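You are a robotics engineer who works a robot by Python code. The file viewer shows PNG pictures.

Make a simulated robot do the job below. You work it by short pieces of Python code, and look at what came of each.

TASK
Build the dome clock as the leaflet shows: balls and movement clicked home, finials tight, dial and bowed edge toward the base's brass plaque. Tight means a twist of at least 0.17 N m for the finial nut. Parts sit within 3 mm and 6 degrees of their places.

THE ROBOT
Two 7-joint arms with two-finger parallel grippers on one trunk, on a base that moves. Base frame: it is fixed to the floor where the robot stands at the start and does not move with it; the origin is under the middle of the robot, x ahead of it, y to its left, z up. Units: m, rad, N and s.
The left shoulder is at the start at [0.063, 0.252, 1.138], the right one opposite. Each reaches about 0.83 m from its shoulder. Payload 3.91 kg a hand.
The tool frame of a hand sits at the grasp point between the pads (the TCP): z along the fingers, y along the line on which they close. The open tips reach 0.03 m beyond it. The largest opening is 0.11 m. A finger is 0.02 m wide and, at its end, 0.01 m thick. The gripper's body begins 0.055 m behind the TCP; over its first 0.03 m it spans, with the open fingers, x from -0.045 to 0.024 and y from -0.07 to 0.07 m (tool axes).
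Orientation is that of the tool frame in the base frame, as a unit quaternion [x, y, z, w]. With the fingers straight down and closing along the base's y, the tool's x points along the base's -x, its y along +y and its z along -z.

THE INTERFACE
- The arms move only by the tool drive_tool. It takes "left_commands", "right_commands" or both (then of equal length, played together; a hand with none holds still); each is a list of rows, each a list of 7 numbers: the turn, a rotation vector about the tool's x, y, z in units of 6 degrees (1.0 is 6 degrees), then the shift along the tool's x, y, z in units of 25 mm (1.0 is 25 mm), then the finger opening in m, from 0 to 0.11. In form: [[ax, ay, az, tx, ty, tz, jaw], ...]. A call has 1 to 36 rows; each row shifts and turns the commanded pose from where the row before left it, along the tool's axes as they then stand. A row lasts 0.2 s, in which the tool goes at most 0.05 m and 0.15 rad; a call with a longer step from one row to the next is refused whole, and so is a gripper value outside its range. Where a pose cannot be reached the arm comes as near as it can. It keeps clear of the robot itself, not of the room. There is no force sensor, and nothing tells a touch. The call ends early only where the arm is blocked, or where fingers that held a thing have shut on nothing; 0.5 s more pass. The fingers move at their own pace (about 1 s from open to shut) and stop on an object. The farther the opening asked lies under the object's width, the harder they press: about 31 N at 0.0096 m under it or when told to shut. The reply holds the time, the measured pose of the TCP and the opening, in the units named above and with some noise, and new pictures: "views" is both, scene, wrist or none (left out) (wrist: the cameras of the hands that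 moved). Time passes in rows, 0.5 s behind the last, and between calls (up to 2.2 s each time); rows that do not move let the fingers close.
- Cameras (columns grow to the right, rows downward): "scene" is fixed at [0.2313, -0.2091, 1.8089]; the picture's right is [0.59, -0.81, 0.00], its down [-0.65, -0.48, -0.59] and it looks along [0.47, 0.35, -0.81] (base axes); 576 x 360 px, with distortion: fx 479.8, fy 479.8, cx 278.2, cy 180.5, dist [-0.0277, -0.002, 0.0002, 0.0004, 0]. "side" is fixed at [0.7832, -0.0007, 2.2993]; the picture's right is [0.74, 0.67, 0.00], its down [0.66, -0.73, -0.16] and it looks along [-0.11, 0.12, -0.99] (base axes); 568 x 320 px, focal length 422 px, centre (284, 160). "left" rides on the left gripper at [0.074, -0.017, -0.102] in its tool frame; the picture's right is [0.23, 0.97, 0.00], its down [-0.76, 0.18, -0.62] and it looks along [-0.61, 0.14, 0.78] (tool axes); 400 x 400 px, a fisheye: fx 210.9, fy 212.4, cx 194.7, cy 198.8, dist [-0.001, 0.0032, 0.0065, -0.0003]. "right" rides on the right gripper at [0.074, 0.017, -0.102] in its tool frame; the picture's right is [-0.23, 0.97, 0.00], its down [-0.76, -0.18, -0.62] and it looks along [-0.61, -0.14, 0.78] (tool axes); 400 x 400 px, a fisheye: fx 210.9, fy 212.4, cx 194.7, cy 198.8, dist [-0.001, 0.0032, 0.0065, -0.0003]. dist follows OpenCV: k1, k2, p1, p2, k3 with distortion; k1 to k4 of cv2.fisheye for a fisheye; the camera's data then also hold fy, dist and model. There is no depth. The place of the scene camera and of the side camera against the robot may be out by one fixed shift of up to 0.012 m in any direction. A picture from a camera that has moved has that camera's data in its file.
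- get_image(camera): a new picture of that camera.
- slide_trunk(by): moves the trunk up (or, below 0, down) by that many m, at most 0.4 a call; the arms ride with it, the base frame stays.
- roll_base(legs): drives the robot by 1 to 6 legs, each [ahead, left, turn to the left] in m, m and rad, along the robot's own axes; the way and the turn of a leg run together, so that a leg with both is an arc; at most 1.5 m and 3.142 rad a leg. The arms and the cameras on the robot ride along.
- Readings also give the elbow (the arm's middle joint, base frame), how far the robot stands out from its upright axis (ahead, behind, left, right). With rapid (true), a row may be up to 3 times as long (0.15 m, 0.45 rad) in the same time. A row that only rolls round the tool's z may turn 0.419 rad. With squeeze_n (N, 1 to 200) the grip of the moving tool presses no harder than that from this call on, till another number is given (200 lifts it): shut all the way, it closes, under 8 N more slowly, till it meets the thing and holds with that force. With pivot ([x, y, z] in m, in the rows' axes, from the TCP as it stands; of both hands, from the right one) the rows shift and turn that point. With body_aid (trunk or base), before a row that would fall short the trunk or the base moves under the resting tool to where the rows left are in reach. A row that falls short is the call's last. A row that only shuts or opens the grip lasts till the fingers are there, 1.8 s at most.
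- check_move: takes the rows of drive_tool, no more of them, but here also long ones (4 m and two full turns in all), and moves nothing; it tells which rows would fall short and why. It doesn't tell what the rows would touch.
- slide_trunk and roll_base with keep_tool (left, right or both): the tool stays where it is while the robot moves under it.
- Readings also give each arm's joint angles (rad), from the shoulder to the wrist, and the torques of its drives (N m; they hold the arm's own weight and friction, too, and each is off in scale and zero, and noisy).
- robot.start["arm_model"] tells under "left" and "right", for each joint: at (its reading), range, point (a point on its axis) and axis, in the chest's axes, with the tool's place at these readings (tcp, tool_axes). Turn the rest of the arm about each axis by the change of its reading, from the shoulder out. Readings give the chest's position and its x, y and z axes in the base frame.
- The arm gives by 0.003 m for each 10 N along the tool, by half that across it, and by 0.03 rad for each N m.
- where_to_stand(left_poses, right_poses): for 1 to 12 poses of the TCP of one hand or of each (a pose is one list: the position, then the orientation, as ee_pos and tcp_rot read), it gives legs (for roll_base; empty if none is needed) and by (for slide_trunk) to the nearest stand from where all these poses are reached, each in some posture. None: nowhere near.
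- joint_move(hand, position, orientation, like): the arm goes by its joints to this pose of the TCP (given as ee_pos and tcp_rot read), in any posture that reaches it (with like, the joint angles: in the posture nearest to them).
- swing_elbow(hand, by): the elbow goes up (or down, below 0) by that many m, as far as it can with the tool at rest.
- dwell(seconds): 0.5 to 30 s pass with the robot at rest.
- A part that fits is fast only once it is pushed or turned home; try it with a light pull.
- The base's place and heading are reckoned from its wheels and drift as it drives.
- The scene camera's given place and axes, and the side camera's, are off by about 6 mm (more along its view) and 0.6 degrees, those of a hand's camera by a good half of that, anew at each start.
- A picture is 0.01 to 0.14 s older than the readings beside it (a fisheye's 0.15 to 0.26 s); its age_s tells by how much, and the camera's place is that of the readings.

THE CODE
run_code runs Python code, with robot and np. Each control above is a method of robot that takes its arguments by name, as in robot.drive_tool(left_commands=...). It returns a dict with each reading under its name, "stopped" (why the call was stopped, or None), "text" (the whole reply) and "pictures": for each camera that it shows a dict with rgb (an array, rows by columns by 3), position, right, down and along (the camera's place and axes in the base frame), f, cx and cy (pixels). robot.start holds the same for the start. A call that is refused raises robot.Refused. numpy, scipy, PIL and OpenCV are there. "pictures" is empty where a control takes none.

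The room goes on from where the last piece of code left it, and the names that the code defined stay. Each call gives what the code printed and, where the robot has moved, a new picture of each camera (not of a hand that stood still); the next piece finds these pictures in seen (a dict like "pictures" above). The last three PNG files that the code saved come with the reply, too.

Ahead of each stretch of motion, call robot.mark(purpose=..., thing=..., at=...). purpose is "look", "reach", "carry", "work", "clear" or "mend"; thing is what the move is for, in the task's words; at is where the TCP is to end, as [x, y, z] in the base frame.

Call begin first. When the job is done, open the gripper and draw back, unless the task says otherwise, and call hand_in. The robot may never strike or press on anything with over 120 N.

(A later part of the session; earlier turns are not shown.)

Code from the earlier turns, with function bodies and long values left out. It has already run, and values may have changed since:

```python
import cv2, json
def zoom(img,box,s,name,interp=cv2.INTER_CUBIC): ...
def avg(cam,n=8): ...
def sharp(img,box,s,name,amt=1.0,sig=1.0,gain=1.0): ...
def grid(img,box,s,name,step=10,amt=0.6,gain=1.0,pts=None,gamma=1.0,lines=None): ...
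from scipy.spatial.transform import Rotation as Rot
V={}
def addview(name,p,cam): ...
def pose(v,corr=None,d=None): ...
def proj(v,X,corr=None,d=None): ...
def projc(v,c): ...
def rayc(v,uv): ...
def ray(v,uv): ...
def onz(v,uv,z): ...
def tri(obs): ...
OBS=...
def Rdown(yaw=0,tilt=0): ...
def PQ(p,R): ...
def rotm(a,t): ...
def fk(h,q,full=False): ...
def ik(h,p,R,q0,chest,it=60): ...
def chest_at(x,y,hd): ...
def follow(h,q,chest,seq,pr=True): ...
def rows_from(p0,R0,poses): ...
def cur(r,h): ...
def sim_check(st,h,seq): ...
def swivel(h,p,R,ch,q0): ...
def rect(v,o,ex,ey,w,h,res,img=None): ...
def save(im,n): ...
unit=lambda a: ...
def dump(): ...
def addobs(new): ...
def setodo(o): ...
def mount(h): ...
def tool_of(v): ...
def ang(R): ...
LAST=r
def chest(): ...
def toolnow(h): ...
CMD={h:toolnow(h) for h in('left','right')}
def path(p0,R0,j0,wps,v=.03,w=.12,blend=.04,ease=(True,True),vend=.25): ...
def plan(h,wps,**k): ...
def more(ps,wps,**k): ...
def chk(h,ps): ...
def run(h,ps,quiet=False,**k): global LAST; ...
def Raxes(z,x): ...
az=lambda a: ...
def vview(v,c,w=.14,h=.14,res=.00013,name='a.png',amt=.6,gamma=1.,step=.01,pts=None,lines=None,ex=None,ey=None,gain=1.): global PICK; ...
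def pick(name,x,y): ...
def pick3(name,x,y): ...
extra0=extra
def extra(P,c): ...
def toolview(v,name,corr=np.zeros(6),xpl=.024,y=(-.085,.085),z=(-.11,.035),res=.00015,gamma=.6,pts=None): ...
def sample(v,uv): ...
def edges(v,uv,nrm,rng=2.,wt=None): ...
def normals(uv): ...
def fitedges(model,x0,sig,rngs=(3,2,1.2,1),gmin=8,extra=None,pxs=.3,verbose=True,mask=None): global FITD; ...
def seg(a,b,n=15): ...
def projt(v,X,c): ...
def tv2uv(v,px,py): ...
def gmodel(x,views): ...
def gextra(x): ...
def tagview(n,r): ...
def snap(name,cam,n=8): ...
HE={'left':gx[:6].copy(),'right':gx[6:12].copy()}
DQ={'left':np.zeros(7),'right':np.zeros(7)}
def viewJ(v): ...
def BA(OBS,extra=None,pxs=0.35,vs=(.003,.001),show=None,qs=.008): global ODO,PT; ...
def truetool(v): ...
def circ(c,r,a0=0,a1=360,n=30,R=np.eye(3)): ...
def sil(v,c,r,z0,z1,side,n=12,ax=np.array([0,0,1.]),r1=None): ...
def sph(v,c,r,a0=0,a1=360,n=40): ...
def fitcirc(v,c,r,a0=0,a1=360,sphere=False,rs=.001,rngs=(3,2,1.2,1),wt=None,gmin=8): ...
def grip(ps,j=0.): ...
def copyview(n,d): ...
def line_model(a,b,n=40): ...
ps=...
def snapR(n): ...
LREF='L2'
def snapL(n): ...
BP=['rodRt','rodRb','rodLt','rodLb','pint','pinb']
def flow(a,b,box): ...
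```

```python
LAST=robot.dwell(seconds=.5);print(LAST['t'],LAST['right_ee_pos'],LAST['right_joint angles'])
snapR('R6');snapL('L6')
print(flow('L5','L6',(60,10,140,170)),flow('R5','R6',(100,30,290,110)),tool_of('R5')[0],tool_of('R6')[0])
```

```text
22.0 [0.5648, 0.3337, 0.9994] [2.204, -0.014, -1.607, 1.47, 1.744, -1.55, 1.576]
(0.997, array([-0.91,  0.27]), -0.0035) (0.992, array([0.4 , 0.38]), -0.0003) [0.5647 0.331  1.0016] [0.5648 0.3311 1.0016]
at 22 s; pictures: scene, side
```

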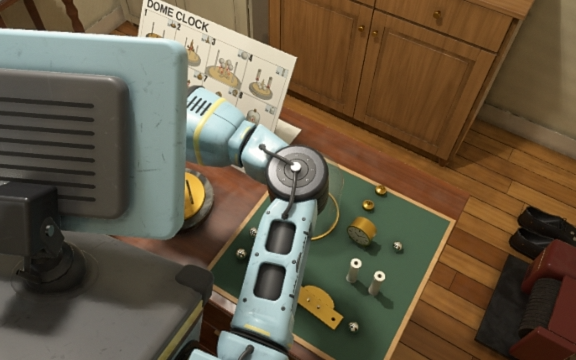

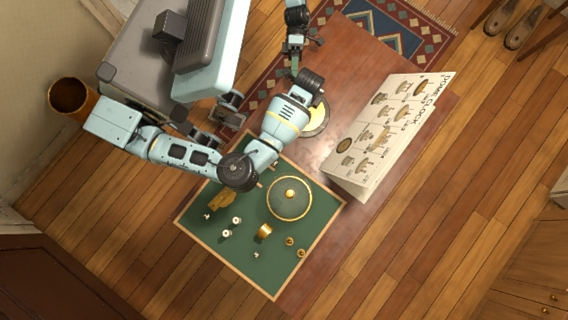

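```python
LAST=robot.dwell(seconds=.5);print(LAST['t'],LAST['right_ee_pos'],LAST['right_joint angles'])
snapR('R7');snapL('L7')
print(flow('L6','L7',(60,10,140,170)),flow('R6','R7',(100,30,290,110)),tool_of('R7')[0])
V['L7']['p'],V['L7']['R']=V['L7']['given'];V['L7']['d']=np.zeros(6)
vview('L7',PT['pinb']+[0,0,.04],name='a.png',pts=[PT[k] for k in PT]);
grid(V['L7']['f32'],(65,0,260,200),6,'b.png',pts=[proj('L7',PT[k]) for k in PT]);
grid(V['R7']['f32'],(0,30,300,260),4,'c.png',pts=[proj('R7',PT[k]) for k in PT],gamma=.8);
```

```text
22.5 [0.5648, 0.3337, 0.9994] [2.204, -0.014, -1.607, 1.47, 1.744, -1.55, 1.576]
(0.998, array([ 0.09, -0.12]), 0.0003) (1.0, array([0.01, 0.01]), -0.0014) [0.5647 0.3311 1.0016]
at 22 s; pictures: scene, side, a.png, b.png, c.png
```

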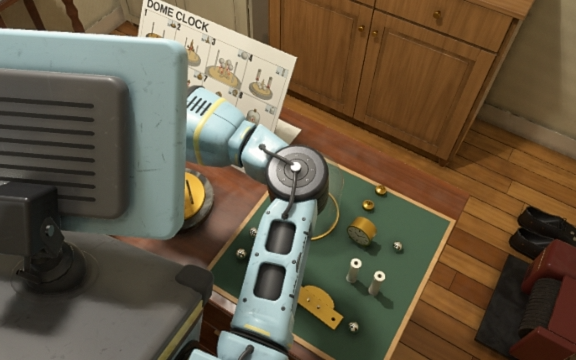

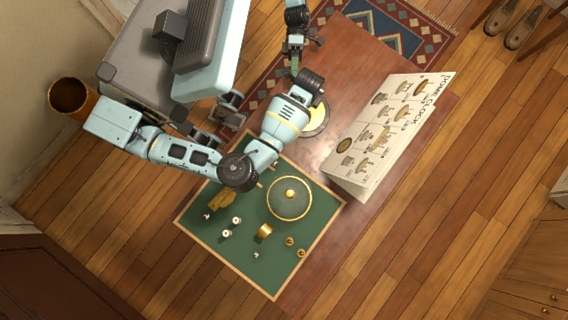

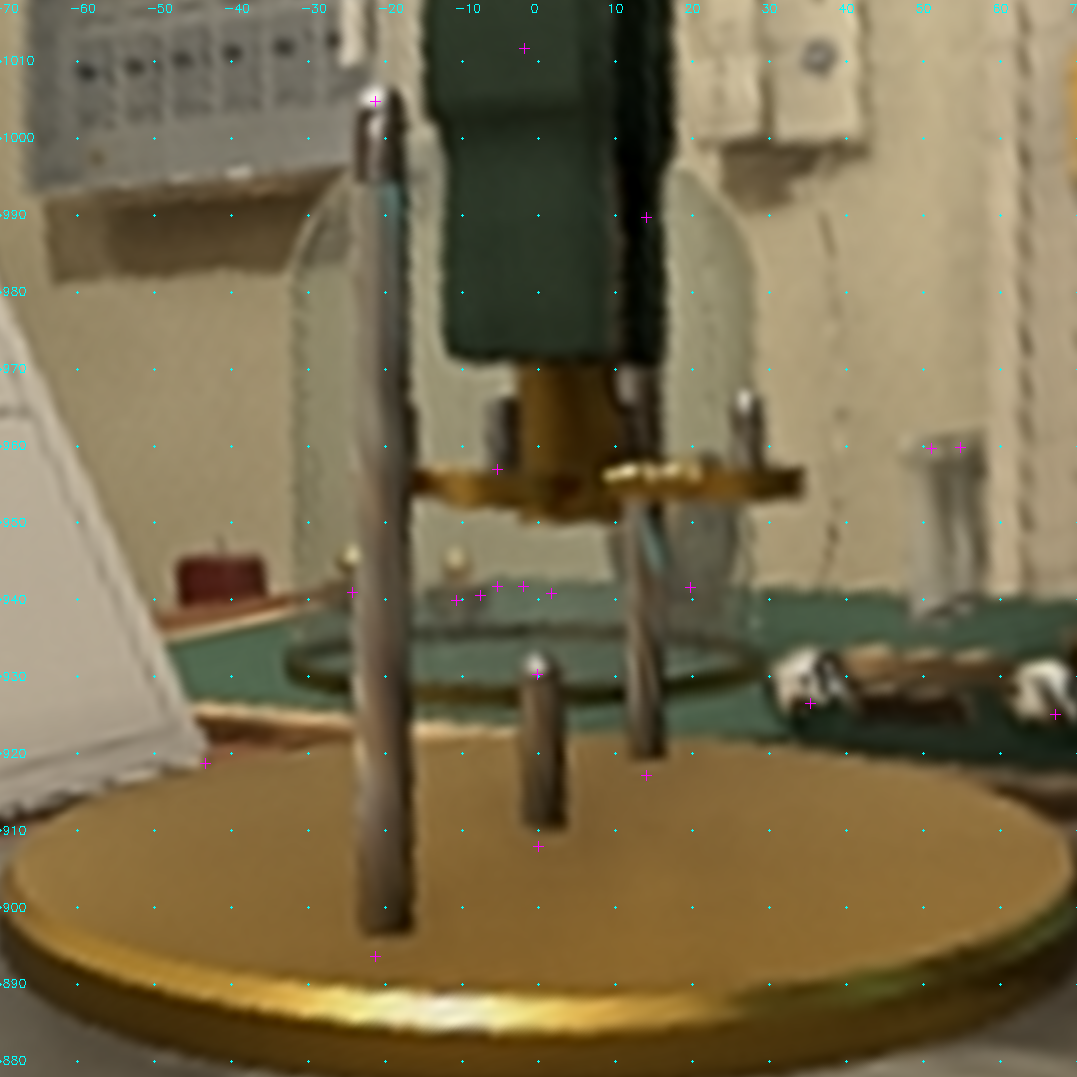

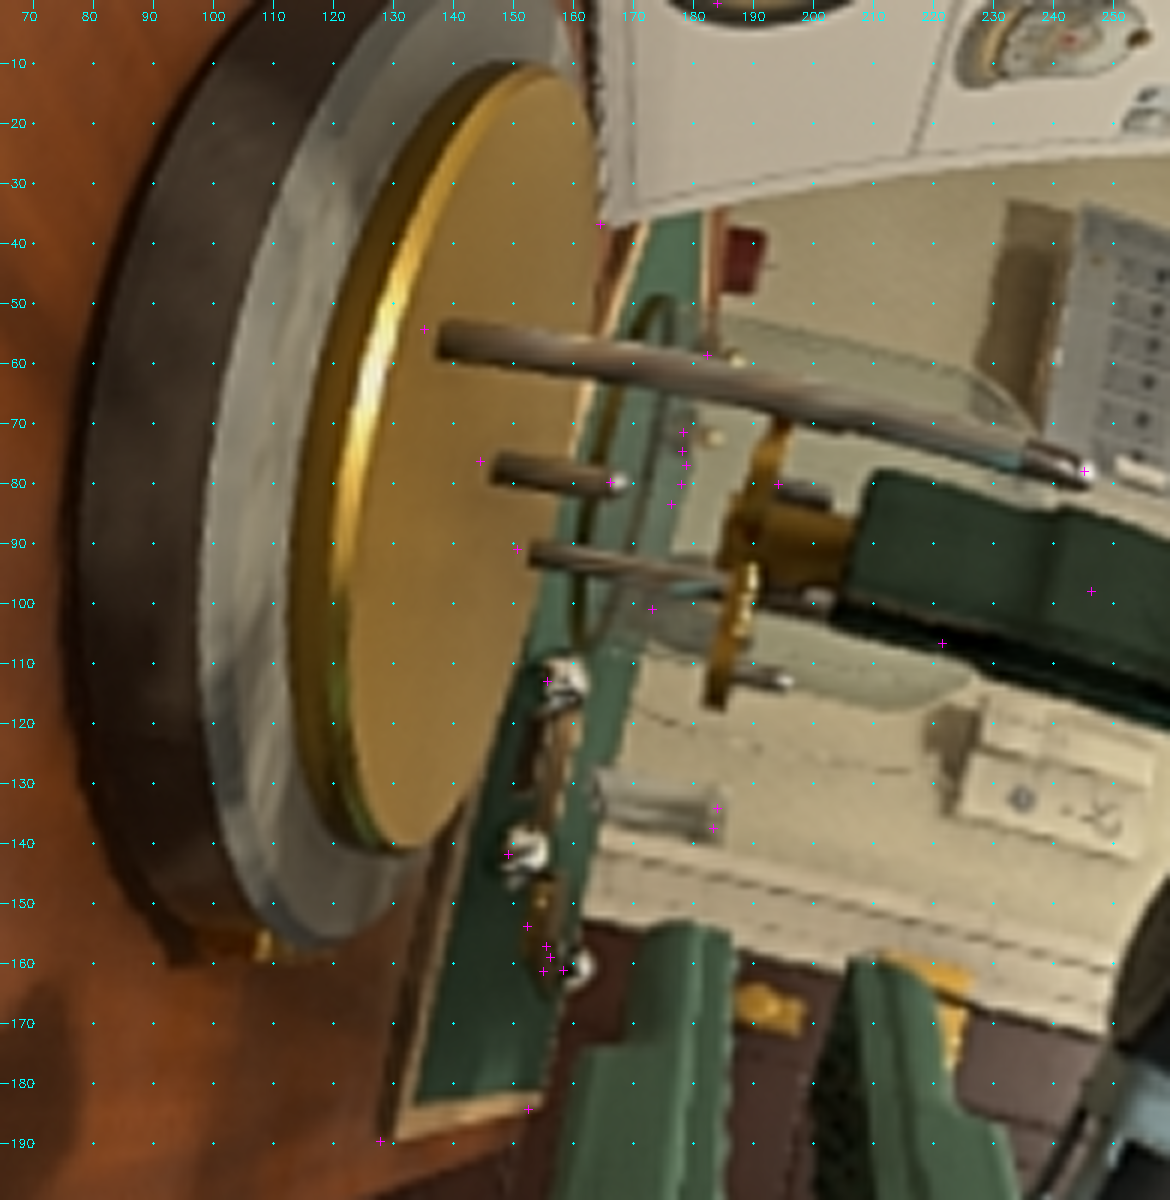

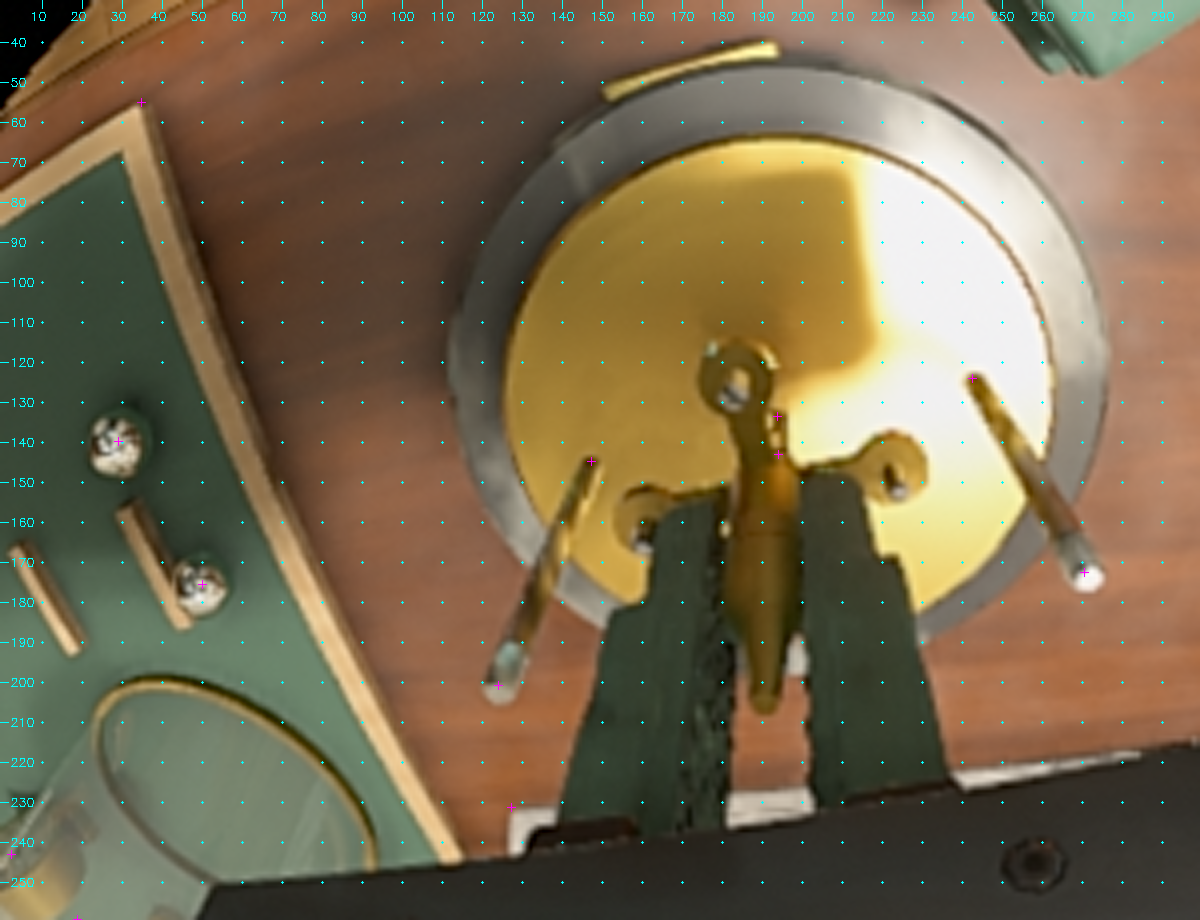

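```python
for k in OBS: OBS[k].pop('L2',None)
addobs({'L7':{'rodLt':pick('a.png',376,87),'rodLb':pick('a.png',386,929),'rodRb':pick('a.png',647,757),'pint':pick('a.png',540,656),'pinb':pick('a.png',544,825),'ballB':pick('a.png',811,686),'trayNL':(130.6,190),'pil1':pick('a.png',928,438),'leafNR':pick('a.png',207,756)},
'R7':{'rodLt':(271.3,173.7),'rodRt':(124.5,202),'rodLb':(242.9,124.6),'rodRb':(147.9,145.7),'trayNL':(35.4,55),'ballA':(28.6,140.4),'ballB':(49.5,176.3),'leafNR':(126.6,232.5)}})
s=BA(OBS,extra0,qs=.005,vs=(.004,.001))
LREF='L7'
vview('L7',PT['pinb']+[0,0,.025],.2,.16,.00016,name='a.png',pts=[PT[k] for k in BP]);
```

```text
odo [ 0.0001  0.0012 -0.0043] cost 39.07375483245511 {'left': array([ 0.0021, -0.0006,  0.0001,  0.0011, -0.0035, -0.0038, -0.0055]), 'right': array([ 0.0032,  0.0002,  0.003 ,  0.0005, -0.0029,  0.0003, -0.0031])} [0.0035 0.0034 0.0035 0.003  0.0028 0.0027 0.0031 0.0031 0.003  0.0031 0.0033 0.0027 0.003  0.003 ]
scene [-0.0001  0.0007 -0.0052 -0.0064  0.0138 -0.0006]
side [ 0.0021 -0.0018  0.0077 -0.008   0.0056  0.0074]
L0 own [-1.5 -1.3  1.  -0.   0.2 -0.3] world rot [-1.4 -8.6 -7.2] tcp [ 0.7 -0.9  1.3]
L1 own [-2.1 -1.   0.8  0.2  0.3 -0. ] world rot [ 1.3 -9.1 -6.9] tcp [ 1.1 -0.3  1.2]
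L7 own [-1.3 -1.6  0.4 -1.1  0.4 -0.3] world rot [ 9.3 -7.7 -2.4] tcp [-0.6 -0.2 -0.9]
R0 own [-1.  -0.1  0.6  0.3  0.6  0.2] world rot [ 2.4 -8.8  1.9] tcp [1.1 0.2 2.2]
R1 own [-0.6 -0.6  0.2  0.1  0.4  0.3] world rot [ 4.  -7.5  1.8] tcp [0.9 0.1 1.9]
R2 own [-0.7  0.2  2.1  0.3  0.1  0.2] world rot [ 2.4 -7.5  1.8] tcp [1.1 0.4 2.6]
R3 own [ 0.4  0.  -2.3 -0.2  0.2 -0.8] world rot [-0.3 -6.1  5.2] tcp [0.8 0.  3.3]
R7 own [ 1.5  2.4 -1.2 -0.8 -0.4  0.1] world rot [ 5.7 -3.6  6.4] tcp [0.2 0.1 1.8]
trayNL [0.4527 0.1651 0.8864] [0.9 1.  1.4] D0(0.2,0.0) L0(-0.2,-0.1) R0(0.2,-0.1) R1(0.2,-0.0) L7(-0.3,-0.1) R7(-0.1,0.1)
trayNR [ 0.4832 -0.2346  0.8861] [1.2 1.4 1.7] D0(0.4,-0.2) R0(-0.1,0.0) R1(-0.2,-0.0)
trayFR [ 0.9023 -0.2024  0.8862] [1.7 1.8 1.8] D0(-0.1,-0.0) S0(0.0,-0.1)
trayFL [0.8723 0.1958 0.8867] [1.6 1.6 1.8] D0(-0.1,0.1) S0(0.3,-0.3) R1(0.2,-0.6)
ballA [0.5484 0.1265 0.8982] [0.9 1.1 1.5] D0(0.0,0.3) S0(0.1,-0.1) L0(0.1,-0.2) R0(-0.3,0.2) R1(0.1,-0.1) R7(0.1,-0.2)
ballB [0.6042 0.1367 0.8978] [0.9 1.1 1.5] D0(0.2,-0.4) S0(-0.2,-0.2) L0(-0.4,-0.2) R0(0.3,0.0) R1(-0.4,0.2) L1(0.0,-0.1) L7(-0.1,-0.1) R7(0.1,-0.0)
ballC [ 0.555  -0.1445  0.8975] [1.  1.3 1.5] D0(-0.1,-0.1) L0(-0.1,0.0) R0(0.3,0.2) R1(-0.2,-0.1)
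ballD [ 0.7604 -0.1283  0.8979] [1.1 1.4 1.6] D0(0.0,0.2) S0(0.2,-0.0) L0(0.3,0.2) R1(0.2,-0.1) R2(-0.1,-0.2)
pil1 [ 0.6424 -0.0873  0.958 ] [1.  1.3 1.6] D0(-0.0,0.1) S0(-0.0,0.1) L0(0.1,0.2) R1(0.0,-0.0) L7(0.3,0.1)
pil2 [ 0.6461 -0.1372  0.9581] [1.1 1.4 1.6] D0(0.1,0.1) S0(0.1,0.0) L0(0.0,-0.1) R1(0.1,-0.0)
plH1 [ 0.5503 -0.0077  0.8914] [0.9 1.1 1.6] D0(0.0,0.0) S0(-0.0,0.1) L0(-0.0,-0.1) R1(0.1,0.2)
plH2 [ 0.5468 -0.1038  0.8913] [1.  1.2 1.6] D0(0.0,0.0) L0(-0.0,-0.1) R0(0.1,-0.1) R1(-0.2,0.0) S0(0.0,-0.1)
plP1 [ 0.5493 -0.0439  0.8973] [0.9 1.2 1.6] D0(0.3,0.0) L0(-0.1,-0.1) R0(-0.2,-0.1) R1(0.0,0.1) S0(-0.2,0.0)
plP2 [ 0.5487 -0.068   0.8972] [1.  1.2 1.6] D0(-0.1,0.1) L0(-0.1,-0.2) R0(0.2,0.0) S0(0.1,-0.1)
rodRt [0.5747 0.2856 0.9969] [0.9 1.1 1.2] D0(0.2,0.1) S0(-0.1,0.1) L0(0.2,0.3) R1(0.1,-0.0) L1(-0.0,-0.0) R7(-0.1,-0.1)
rodRb [0.5747 0.2856 0.9095] [0.9 1.1 1.4] D0(0.2,-0.3) S0(-0.2,0.1) L0(0.0,-0.1) R1(0.0,0.1) L1(0.2,0.7) L7(-0.0,0.1) R7(-0.3,0.0)
rodLt [0.5585 0.3798 0.9971] [0.9 1.1 1.2] D0(-0.1,-0.0) L0(-0.1,0.2) R1(-0.2,-0.0) L1(0.1,-0.5) L7(0.1,-0.1) R7(0.1,-0.1)
rodLb [0.5583 0.3799 0.9096] [1.  1.1 1.3] D0(-0.3,-0.1) L0(-0.0,0.1) R1(-0.1,-0.0) L1(0.1,0.2) L7(-0.1,0.0) R7(-0.0,0.3)
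pint [0.5667 0.3328 0.9319] [0.9 1.1 1.3] S0(0.4,-0.1) L0(-0.0,-0.1) R1(0.1,-0.1) L1(0.2,-0.3) L7(0.1,0.1)
pinb [0.5665 0.3328 0.9096] [0.9 1.1 1.4] D0(-0.0,-0.1) S0(0.1,0.3) L0(0.2,0.1) R1(0.0,-0.0) L1(-0.1,0.7) L7(-0.0,-0.0)
leafNR [0.7263 0.2171 0.8843] [1.1 1.3 1.7] D0(-0.4,-0.0) S0(-0.5,0.1) L0(-0.0,-0.1) R0(-0.2,0.2) R1(-0.3,0.3) L1(-0.3,0.0) L7(0.0,0.1) R7(0.5,-0.1)
leafTR [0.8762 0.2251 1.1493] [1.7 1.8 2.2] D0(-0.0,0.0) S0(-0.0,-0.0)
knob [0.719  0.0796 1.0823] [1.4 1.5 2.4] D0(0.0,-0.0) S0(0.0,0.0)
fin1 [ 0.812  -0.0255  0.8986] [1.1 1.5 2. ] D0(-0.2,-0.1) S0(-0.1,-0.1) R2(-0.1,0.0) R3(0.1,0.0)
fin2 [ 0.8651 -0.0282  0.8988] [1.4 1.5 2. ] D0(0.1,-0.0) S0(-0.0,-0.1) R2(-0.1,0.2) R3(-0.0,-0.2)
penA [ 0.8278 -0.1286  0.8932] [1.3 1.5 2.1] D0(-0.1,0.1) S0(0.0,0.2) R2(0.1,0.0) R3(-0.0,-0.0)
penB [ 0.8479 -0.1012  0.8932] [1.4 1.5 2.1] D0(-0.1,0.1) S0(0.0,0.1) R2(0.0,0.0) R3(0.1,-0.0)
penC [ 0.855  -0.1489  0.8931] [1.4 1.6 2.1] D0(-0.1,-0.0) S0(-0.1,0.1) R2(0.2,-0.1) R3(-0.1,0.2)
at 22 s; pictures: a.png
```

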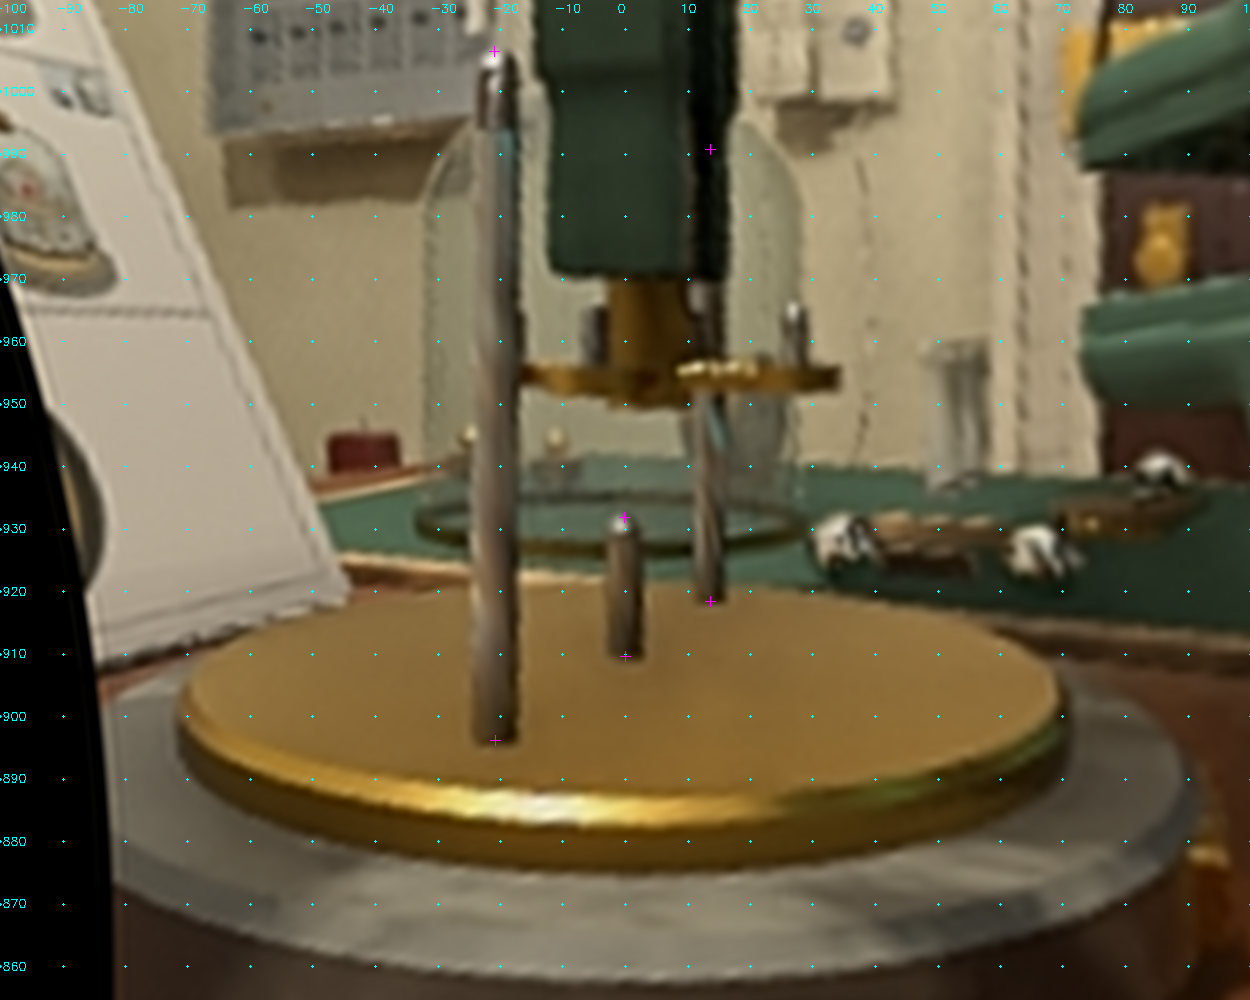

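```python
BC=np.array([.5665,.3328,.9096]);ez=np.array([0,0,1.])
B=dict(yaw=9.85,half=.0478,rr=.0028,ztop=.0874,rd=.0662,zd=-.001,rdb=.0665,zdb=-.007,rm=.083,zm=-.010,rp=.0029,rt=.0026)
def withd(n,d):
    v=V[n];sample(v,np.zeros((1,2)));w=dict(v);w['d']=d;V['~'+n]=w;return '~'+n
def rod(s,b=None):
    b=b or B;return BC+s*b['half']*az(b['yaw']+90)
def basecurves(n,b=None,opt={}):
    b=b or B;C=[]
    if V[n]['cam']=='right':
        for s in opt.get('rods',(1,-1)):
            for sd in(1,-1): C.append(sil(n,rod(s,b),b['rr'],opt.get('z0',.008),.073,sd,20))
        for s in opt.get('tips',(1,-1)):
            a=rod(s,b)-pose(V[n])[1];a=np.degrees(np.arctan2(a[1],a[0]));C.append(circ(rod(s,b)+ez*b['ztop'],b['rt'],a-75,a+75,9))
        C.append(circ(BC+ez*b['zd'],b['rd'],0,357,120));C.append(circ(BC+ez*b['zm'],b['rm'],-150,170,110))
    else:
        for s,z1 in opt.get('lrods',((1,.07),(-1,.035))):
            for sd in(1,-1): C.append(sil(n,rod(s,b),b['rr'],.003,z1,sd,25))
        if opt.get('pin'):
            for sd in(1,-1): C.append(sil(n,BC,b['rp'],.002,.018,sd,12))
        C.append(circ(BC+ez*b['zdb'],b['rdb'],60,180,70))
        C.append(circ(BC+ez*(b['zd']+.0005),b['rd'],205,255,20));C.append(circ(BC+ez*(b['zd']+.0005),b['rd'],-15,35,20))
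    return [(n,proj(n,c)) for c in C]
def handmask(v,grow=2):
    m=np.zeros((400,400),np.uint8);c=HE[v['cam']];w=v['jaw']/2
    for s in(1,-1):
        for z0,z1,t in((.003,.031,.0098),(-.055,.003,.0145)):
            X=np.array([[x,s*y,z] for x in(-.011,.011) for y in(w,w+t) for z in np.linspace(z0,z1,4)])
            cv2.fillConvexPoly(m,cv2.convexHull(np.round(projt(v,X,c)).astype(np.int32)),1)
    e=projt(v,seg([.024,-.075,-.0546],[.024,.075,-.0546],30),c);cv2.fillPoly(m,[np.round(np.vstack([e,[[399,399],[0,399]]])).astype(np.int32)],1)
    yy,xx=np.mgrid[:400,:400];m[np.hypot(xx-194,yy-198)>235]=1;m[:2]=1;m[:,:2]=1;m[:,-2:]=1
    return cv2.dilate(m,np.ones((2*grow+1,2*grow+1),np.uint8))
def occl(n,X,grow=2):
    v=V[n]
    if 'mask' not in v: v['mask']=handmask(v)
    m=np.zeros((400,400),np.uint8);cv2.fillConvexPoly(m,cv2.convexHull(np.round(proj(n,X)).astype(np.int32)),1)
    v['mask']=v['mask']|cv2.dilate(m,np.ones((2*grow+1,2*grow+1),np.uint8))
def vmask(n,uv):
    v=V[n.lstrip('~')]
    if 'mask' not in v: v['mask']=handmask(v)
    u=np.clip(np.round(uv).astype(int),0,399);return 1.-v['mask'][u[:,1],u[:,0]]
BK=['yaw','rr','ztop','rd','zd','rdb','zdb','rm','rp','rt']
def m(x):
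    b=dict(B,**dict(zip(BK,x[12:])));return basecurves(withd('R7',x[:6]),b)+basecurves(withd('L7',x[6:12]),b,dict(pin=1))
def ex(x):
    r=[]
    for n,d in(('R7',x[:6]),('L7',x[6:12])):
        for k in('trayNL','ballA','ballB','leafNR','pil1'):
            if n in OBS[k]: r+=list((proj(n,PT[k],None,d)-OBS[k][n])/.5)
    b=dict(B,**dict(zip(BK,x[12:])))
    for k,X in(('rodLt',rod(1,b)+ez*b['ztop']),('rodLb',rod(1,b)),('pinb',BC),('rodRb',rod(-1,b))): r+=list((proj('L7',X,None,x[6:12])-OBS[k]['L7'])/.3)
    return r
x,sd=fitedges(m,np.r_[V['R7']['d'],V['L7']['d'],[B[k] for k in BK]],np.r_[([.003]*3+[.001]*3)*2,.1,.0005,.0005,.001,.001,.001,.002,.002,.0005,.0005],mask=vmask,extra=ex,rngs=(3,2,1.5,1.2))
print((x[:12]-np.r_[V['R7']['d'],V['L7']['d']])*1000,sd[:12]*1000,dict(zip(BK,x[12:].round(5))))
V['R7']['d']=x[:6];V['L7']['d']=x[6:12];B.update(dict(zip(BK,x[12:])))
grid(V['R7']['f32'],(100,30,290,220),6,'a.png',lines=[c[1] for c in basecurves('R7')],gamma=.8);
grid(V['L7']['f32'],(95,0,260,160),7,'b.png',lines=[c[1] for c in basecurves('L7',None,dict(pin=1))]);
print(truetool('R7'))
```

```text
edge res -0.23/0.33(19) 0.06/0.29(20) 0.11/0.30(20) 0.30/0.53(16) -0.05/0.43(8) 0.06/0.28(9) 0.02/0.35(92) 0.01/0.41(71) 0.16/0.29(25) -0.23/0.43(22) -0.07/0.42(18) 0.90/0.61(22) -0.07/0.11(11) -0.10/0.35(11) -0.01/0.15(70) 0.01/0.37(18) 0.06/0.50(15)
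[11.1699  1.1303 -2.8415 -0.1108  0.7157  2.0241 -0.3489  1.0965 -7.2284  0.2101 -0.7964  0.3596] [1.7478 1.4819 1.127  0.2719 0.4564 0.2815 1.5141 1.82   1.3737 0.4904 0.572  0.5447] {'yaw': np.float64(9.87951), 'rr': np.float64(0.00276), 'ztop': np.float64(0.08683), 'rd': np.float64(0.06673), 'zd': np.float64(-0.00097), 'rdb': np.float64(0.06786), 'zdb': np.float64(-0.00808), 'rm': np.float64(0.08358), 'rp': np.float64(0.00292), 'rt': np.float64(0.00245)}
(array([0.5657, 0.3312, 1.0014]), array([[-0.9851, -0.1716, -0.0084],
       [-0.1716,  0.9851,  0.0068],
       [ 0.0071,  0.0081, -0.9999]]))
at 22 s; pictures: a.png, b.png
```

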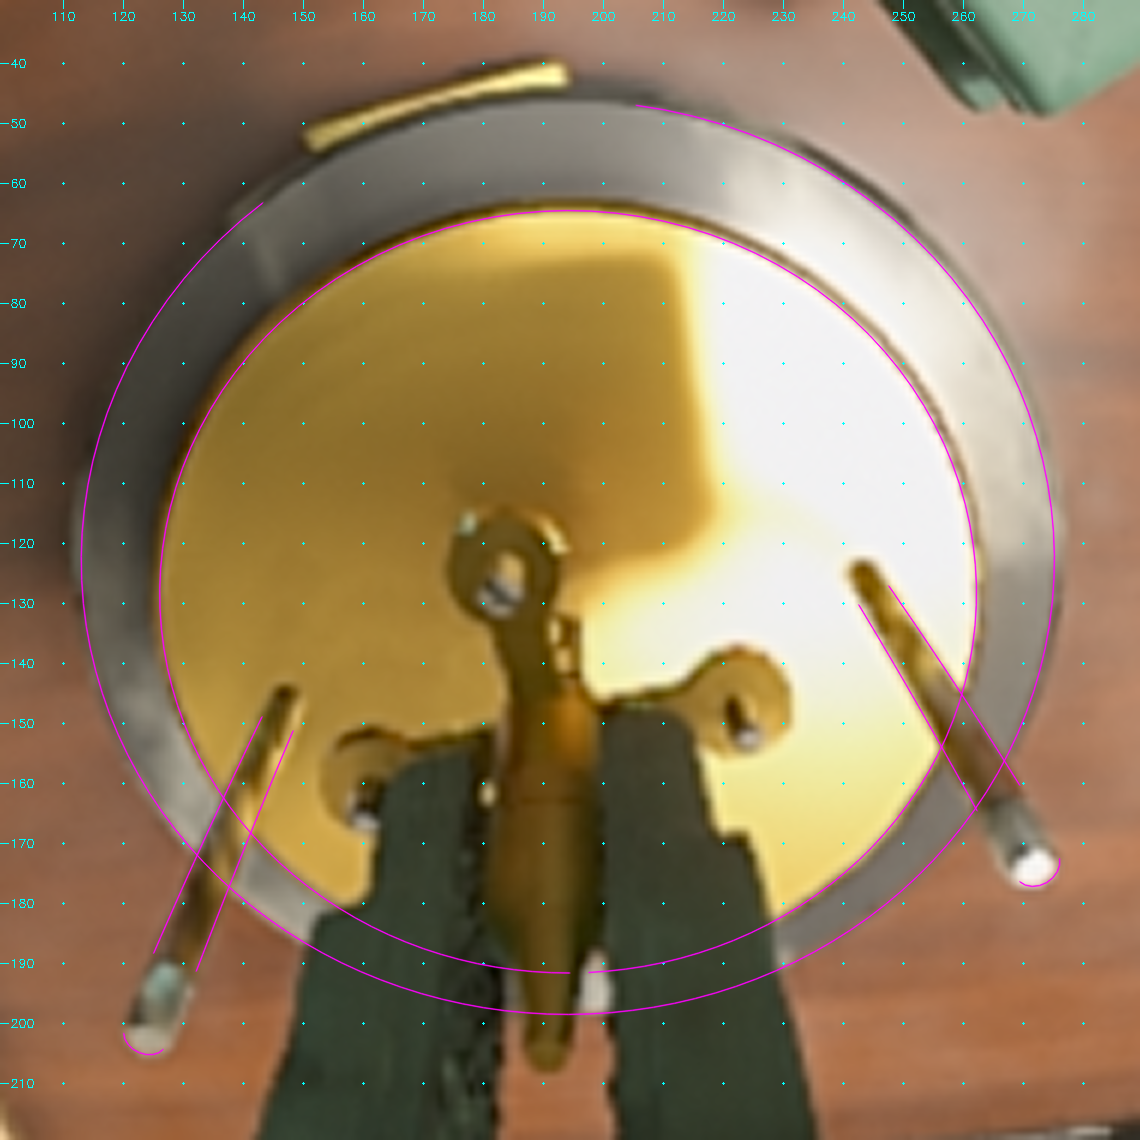

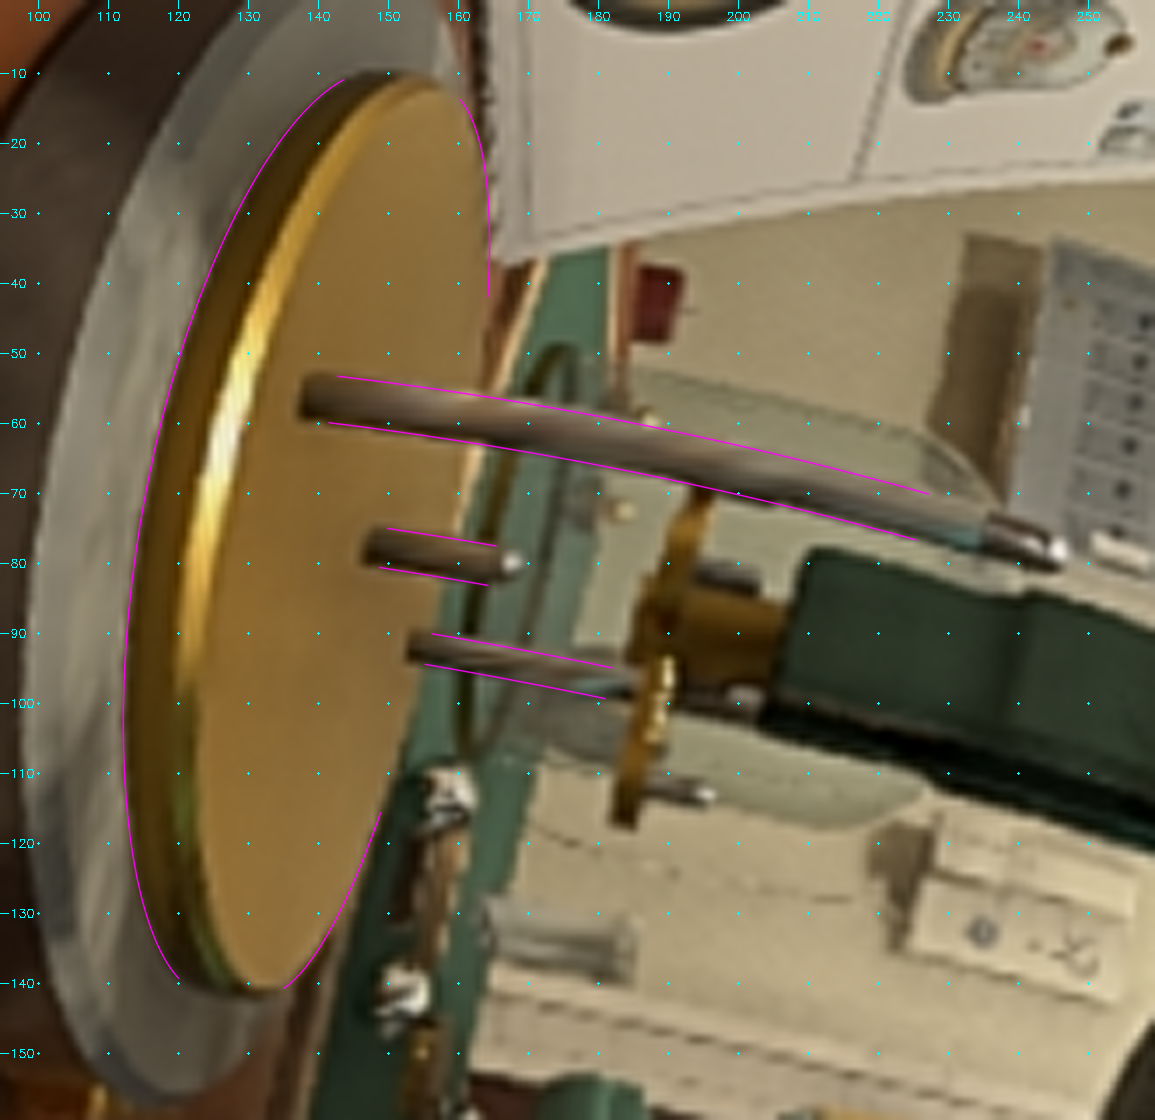

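```python
PEN=dict(R=.0242,rd=.0071,rs=.0066,rp=.0022,hp=.009)
def penR(x): return Rot.from_rotvec([x[4],x[5],0]).as_matrix()@Rot.from_euler('z',x[3],degrees=True).as_matrix()
def m(x,nr='R7',nl='L7'):
    c=x[:3];R=penR(x);ra,rd,rs=x[6:9];C=[]
    for a,a0,a1 in((180,60,300),(90,-30,220),(270,150,320)):
        C.append((nr,proj(nr,circ(c+R@az(a)*ra,rd,a0,a1,30,R))))
    C.append((nl,proj(nl,sil(nl,c,rs,.002,.012,1,10,R[:,2]))));C.append((nl,proj(nl,sil(nl,c,rs,.002,.012,-1,10,R[:,2]))))
    f=c+R@az(180)*ra
    for s in(1,-1): C.append((nl,proj(nl,sil(nl,f,x[9],.0015,.007,s,6,R[:,2]))))
    C.append((nl,proj(nl,sil(nl,f,rd,-.003,-.001,1,3,R[:,2]))))
    C.append((nl,proj(nl,circ(f-R[:,2]*x[10],rd,60,160,10,R))))
    C.append((nl,proj(nl,circ(f,rd,-125,-105,3,R))));C.append((nl,proj(nl,seg(c+R@[.013,-.003,0],c+R@[.019,-.003,0],4))))
    return C
x,sd=fitedges(m,[.564,.331,.9555,10,0,0,.0242,.0071,.0066,.0022,.004],[.003,.003,.003,3,.02,.02,.0005,.0003,.0003,.0004,.001],rngs=(2,1.5,1.2,1));print(x,sd)
pt,Rt=truetool('R7');print('in tool',Rt.T@(x[:3]-pt),'off',x[:3]-BC)
grid(V['R7']['f32'],(140,100,245,215),10,'a.png',lines=[c[1] for c in m(x) if c[0]=='R7'],gamma=.8);
grid(V['L7']['f32'],(140,60,240,130),11,'b.png',lines=[c[1] for c in m(x) if c[0]=='L7'],pts=[proj('L7',pt+Rt@[a,b,.03]) for a in(-.01,.01) for b in(-.0165,-.0067,.0067,.0165)]);
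xpen=x
```

```text
edge res -0.02/0.40(20) -0.06/0.33(30) 0.14/0.22(30) -0.11/0.44(8) -0.03/0.19(9) 0.04/0.11(6) -0.00/0.15(5) -0.64/0.07(3) 0.02/0.16(10) 0.05/0.07(3) 0.06/0.04(4)
[ 0.5632  0.3309  0.9553  8.9993 -0.0433  0.0034  0.0233  0.0075  0.0066  0.0022  0.0031] [0.0001 0.0001 0.0001 0.1594 0.0062 0.0051 0.0001 0.     0.0001 0.0001 0.0002]
in tool [ 0.0022 -0.0002  0.0462] off [-0.0033 -0.0019  0.0457]
at 22 s; pictures: a.png, b.png
```

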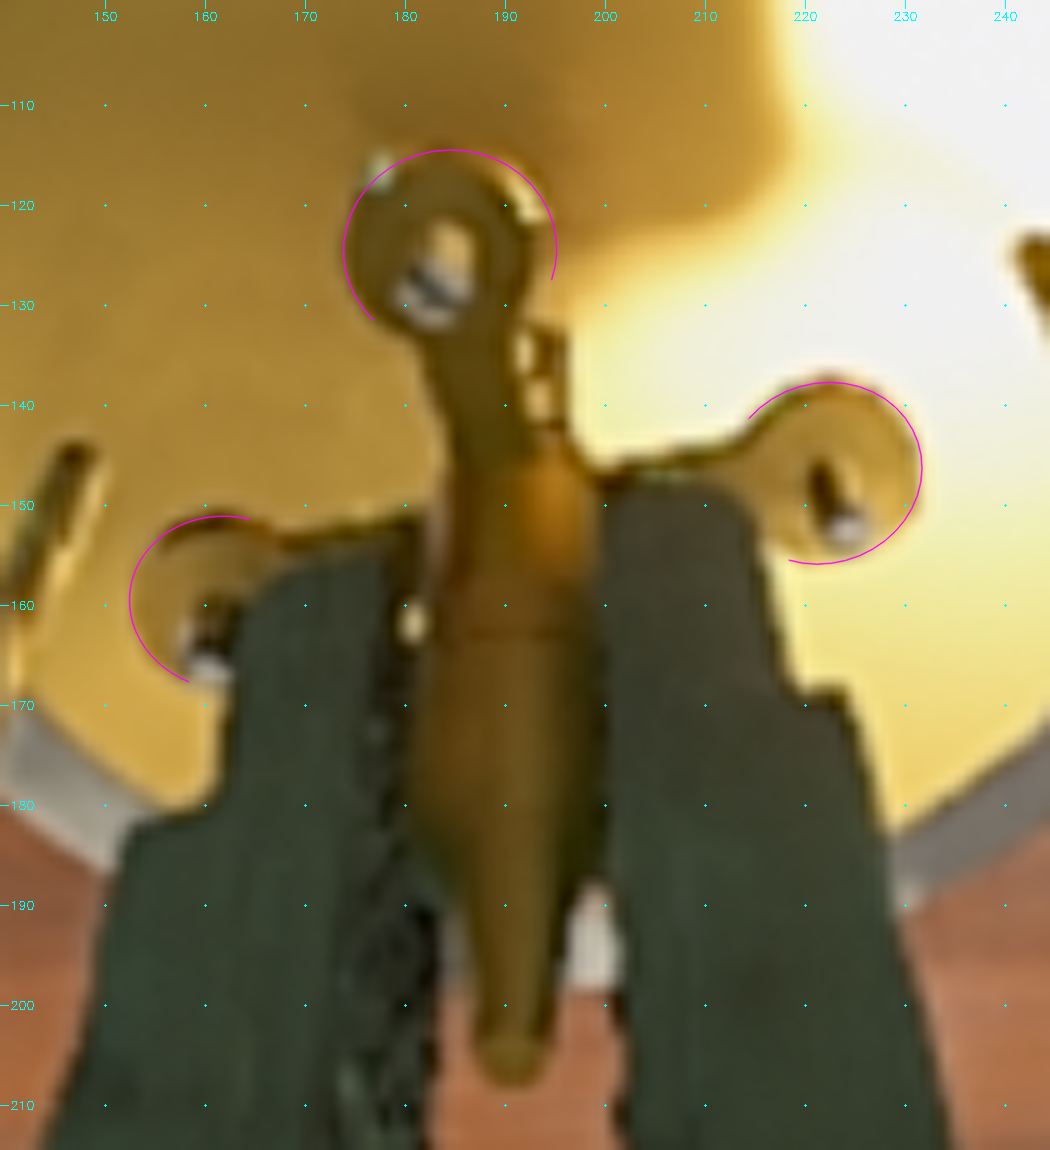

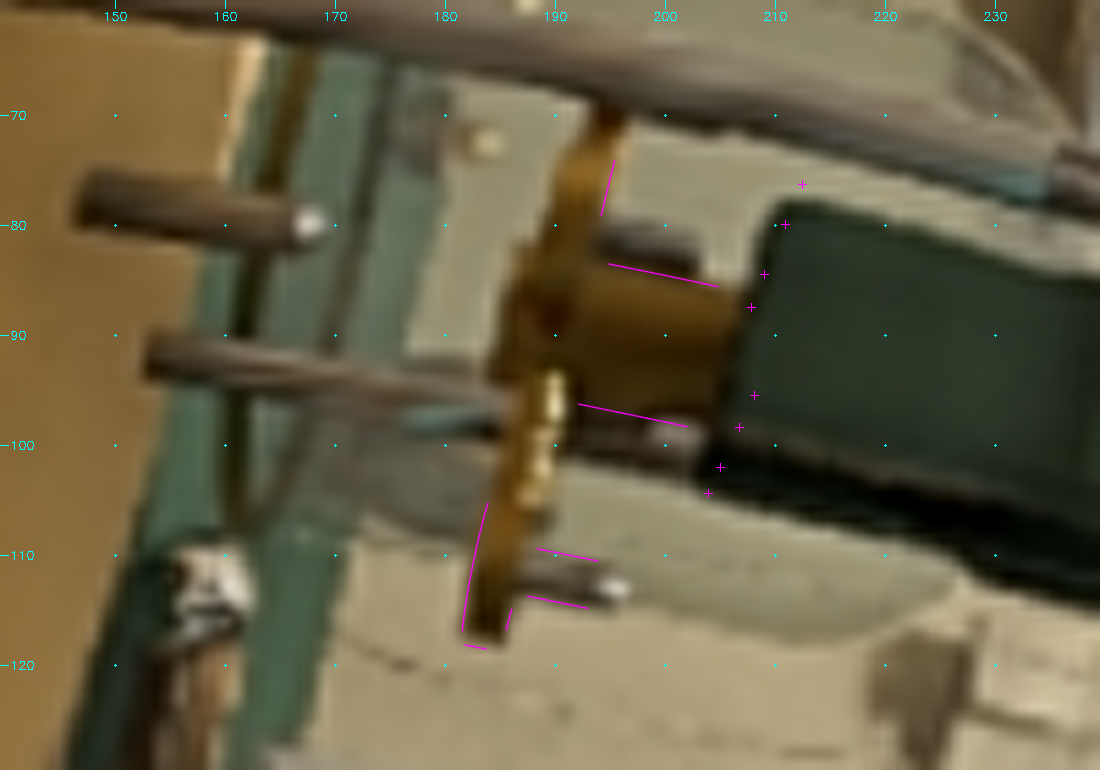

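```python
def rest(ps,n=3): return ps+[ps[-1]]*n
def rel(d,j=None,R=None,h='right',**k): return plan(h,[(CMD[h][0]+np.array(d),R,j)],**k)
RREF='R7'
def locR(n,opt={},sig=(.0015,.0015),ref=None):
    v=V[n];ref=V[ref or RREF];d0=viewJ(v)@DQ['right']+(ref['d']-viewJ(ref)@DQ['right'])
    x,sd=fitedges(lambda x:basecurves(withd(n,x),None,opt),d0,[sig[0]]*3+[sig[1]]*3,mask=vmask,rngs=(3,2,1.5,1.2),pxs=.45)
    v['d']=x;p,R=truetool(n);print(n,'dev',((x-d0)*1000).round(1),'true tcp',p,ang(R),'true-cmd',((p-CMD['right'][0])*1000).round(1),'true-cam',((p-tool_of(n)[0])*1000).round(1),'true-read',((p-v['read'][0])*1000).round(1))
def locL(n,opt={}):
    v=V[n];d0=V[LREF]['d']
    x,sd=fitedges(lambda x:basecurves(withd(n,x),None,opt),d0,[.001]*3+[.0005]*3,mask=vmask,rngs=(2,1.5,1.2),pxs=.45,verbose=False)
    v['d']=x;print(n,'dev',((x-d0)*1000).round(1))
r=run('right',rest(rel([.0033,.0019,-.0135],v=.012)))
snapR('R8');snapL('L8');locR('R8');locL('L8',dict(pin=1))
x0=xpen.copy();x0[:3]+=truetool('R8')[0]-truetool('R7')[0];x0[4:]=[0,0,.024,.0071,.0066,.0022,.0033]
x,sd=fitedges(lambda x:m(x,'R8','L8'),x0,[.003,.003,.003,3,.005,.005,.0001,.0001,.0003,.0004,.001],rngs=(2,1.5,1.2,1));print(x,x[:3]-BC)
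vview('L8',BC+[0,0,.03],.09,.08,.0001,name='a.png');
grid(V['R8']['f32'],(100,30,290,220),6,'b.png',lines=[c[1] for c in basecurves('R8')+m(x,'R8','L8') if c[0]=='R8'],gamma=.8);
```

```text
right t 23.7 stop None tcp [0.5672 0.334  0.9887] err mm [-1.1 -0.9  2.2] rot err [ 0.5  1.6 -0.7] read-cam [-0.4  2.  -0.9] jaw 0.0133
   q [2.183, -0.023, -1.62, 1.456, 1.724, -1.534, 1.567] tau [17.52, 3.19, 7.68, 0.1, 0.03, 0.14, 0.14] elbow [0.5867, 0.0296, 1.1836] chest [0.1961, 0.1469, 1.1477]
edge res -0.21/0.38(20) 0.02/0.28(20) 0.00/0.20(20) 0.40/0.54(16) -0.09/0.57(8) 0.30/0.66(9) -0.03/0.39(92) -0.01/0.45(74)
R8 dev [-1.1  1.   0.2  0.1  0.4 -0.4] true tcp [0.5683 0.3343 0.9891] (np.float64(9.82), array([-0.008 ,  0.0069, -0.9999])) true-cmd [-0.  -0.6  2.6] true-cam [1.1 0.4 0.5] true-read [ 1.5 -1.7  1.3]
L8 dev [ 0.9 -0.2 -0.6 -0.  -0.1  0.5]
edge res 0.10/0.26(20) -0.06/0.36(30) 0.12/0.25(30) -0.31/0.16(4) -0.13/0.20(10) 0.05/0.12(6) 0.05/0.19(6) -0.71/0.09(3) 0.03/0.25(10) 0.26/0.17(3) 0.08/0.56(3)
[ 0.5658  0.334   0.9428  9.1596 -0.0302 -0.0012  0.0235  0.0075  0.0068  0.0022  0.003 ] [-0.0007  0.0012  0.0332]
at 24 s; pictures: scene, right, side, a.png, b.png
```

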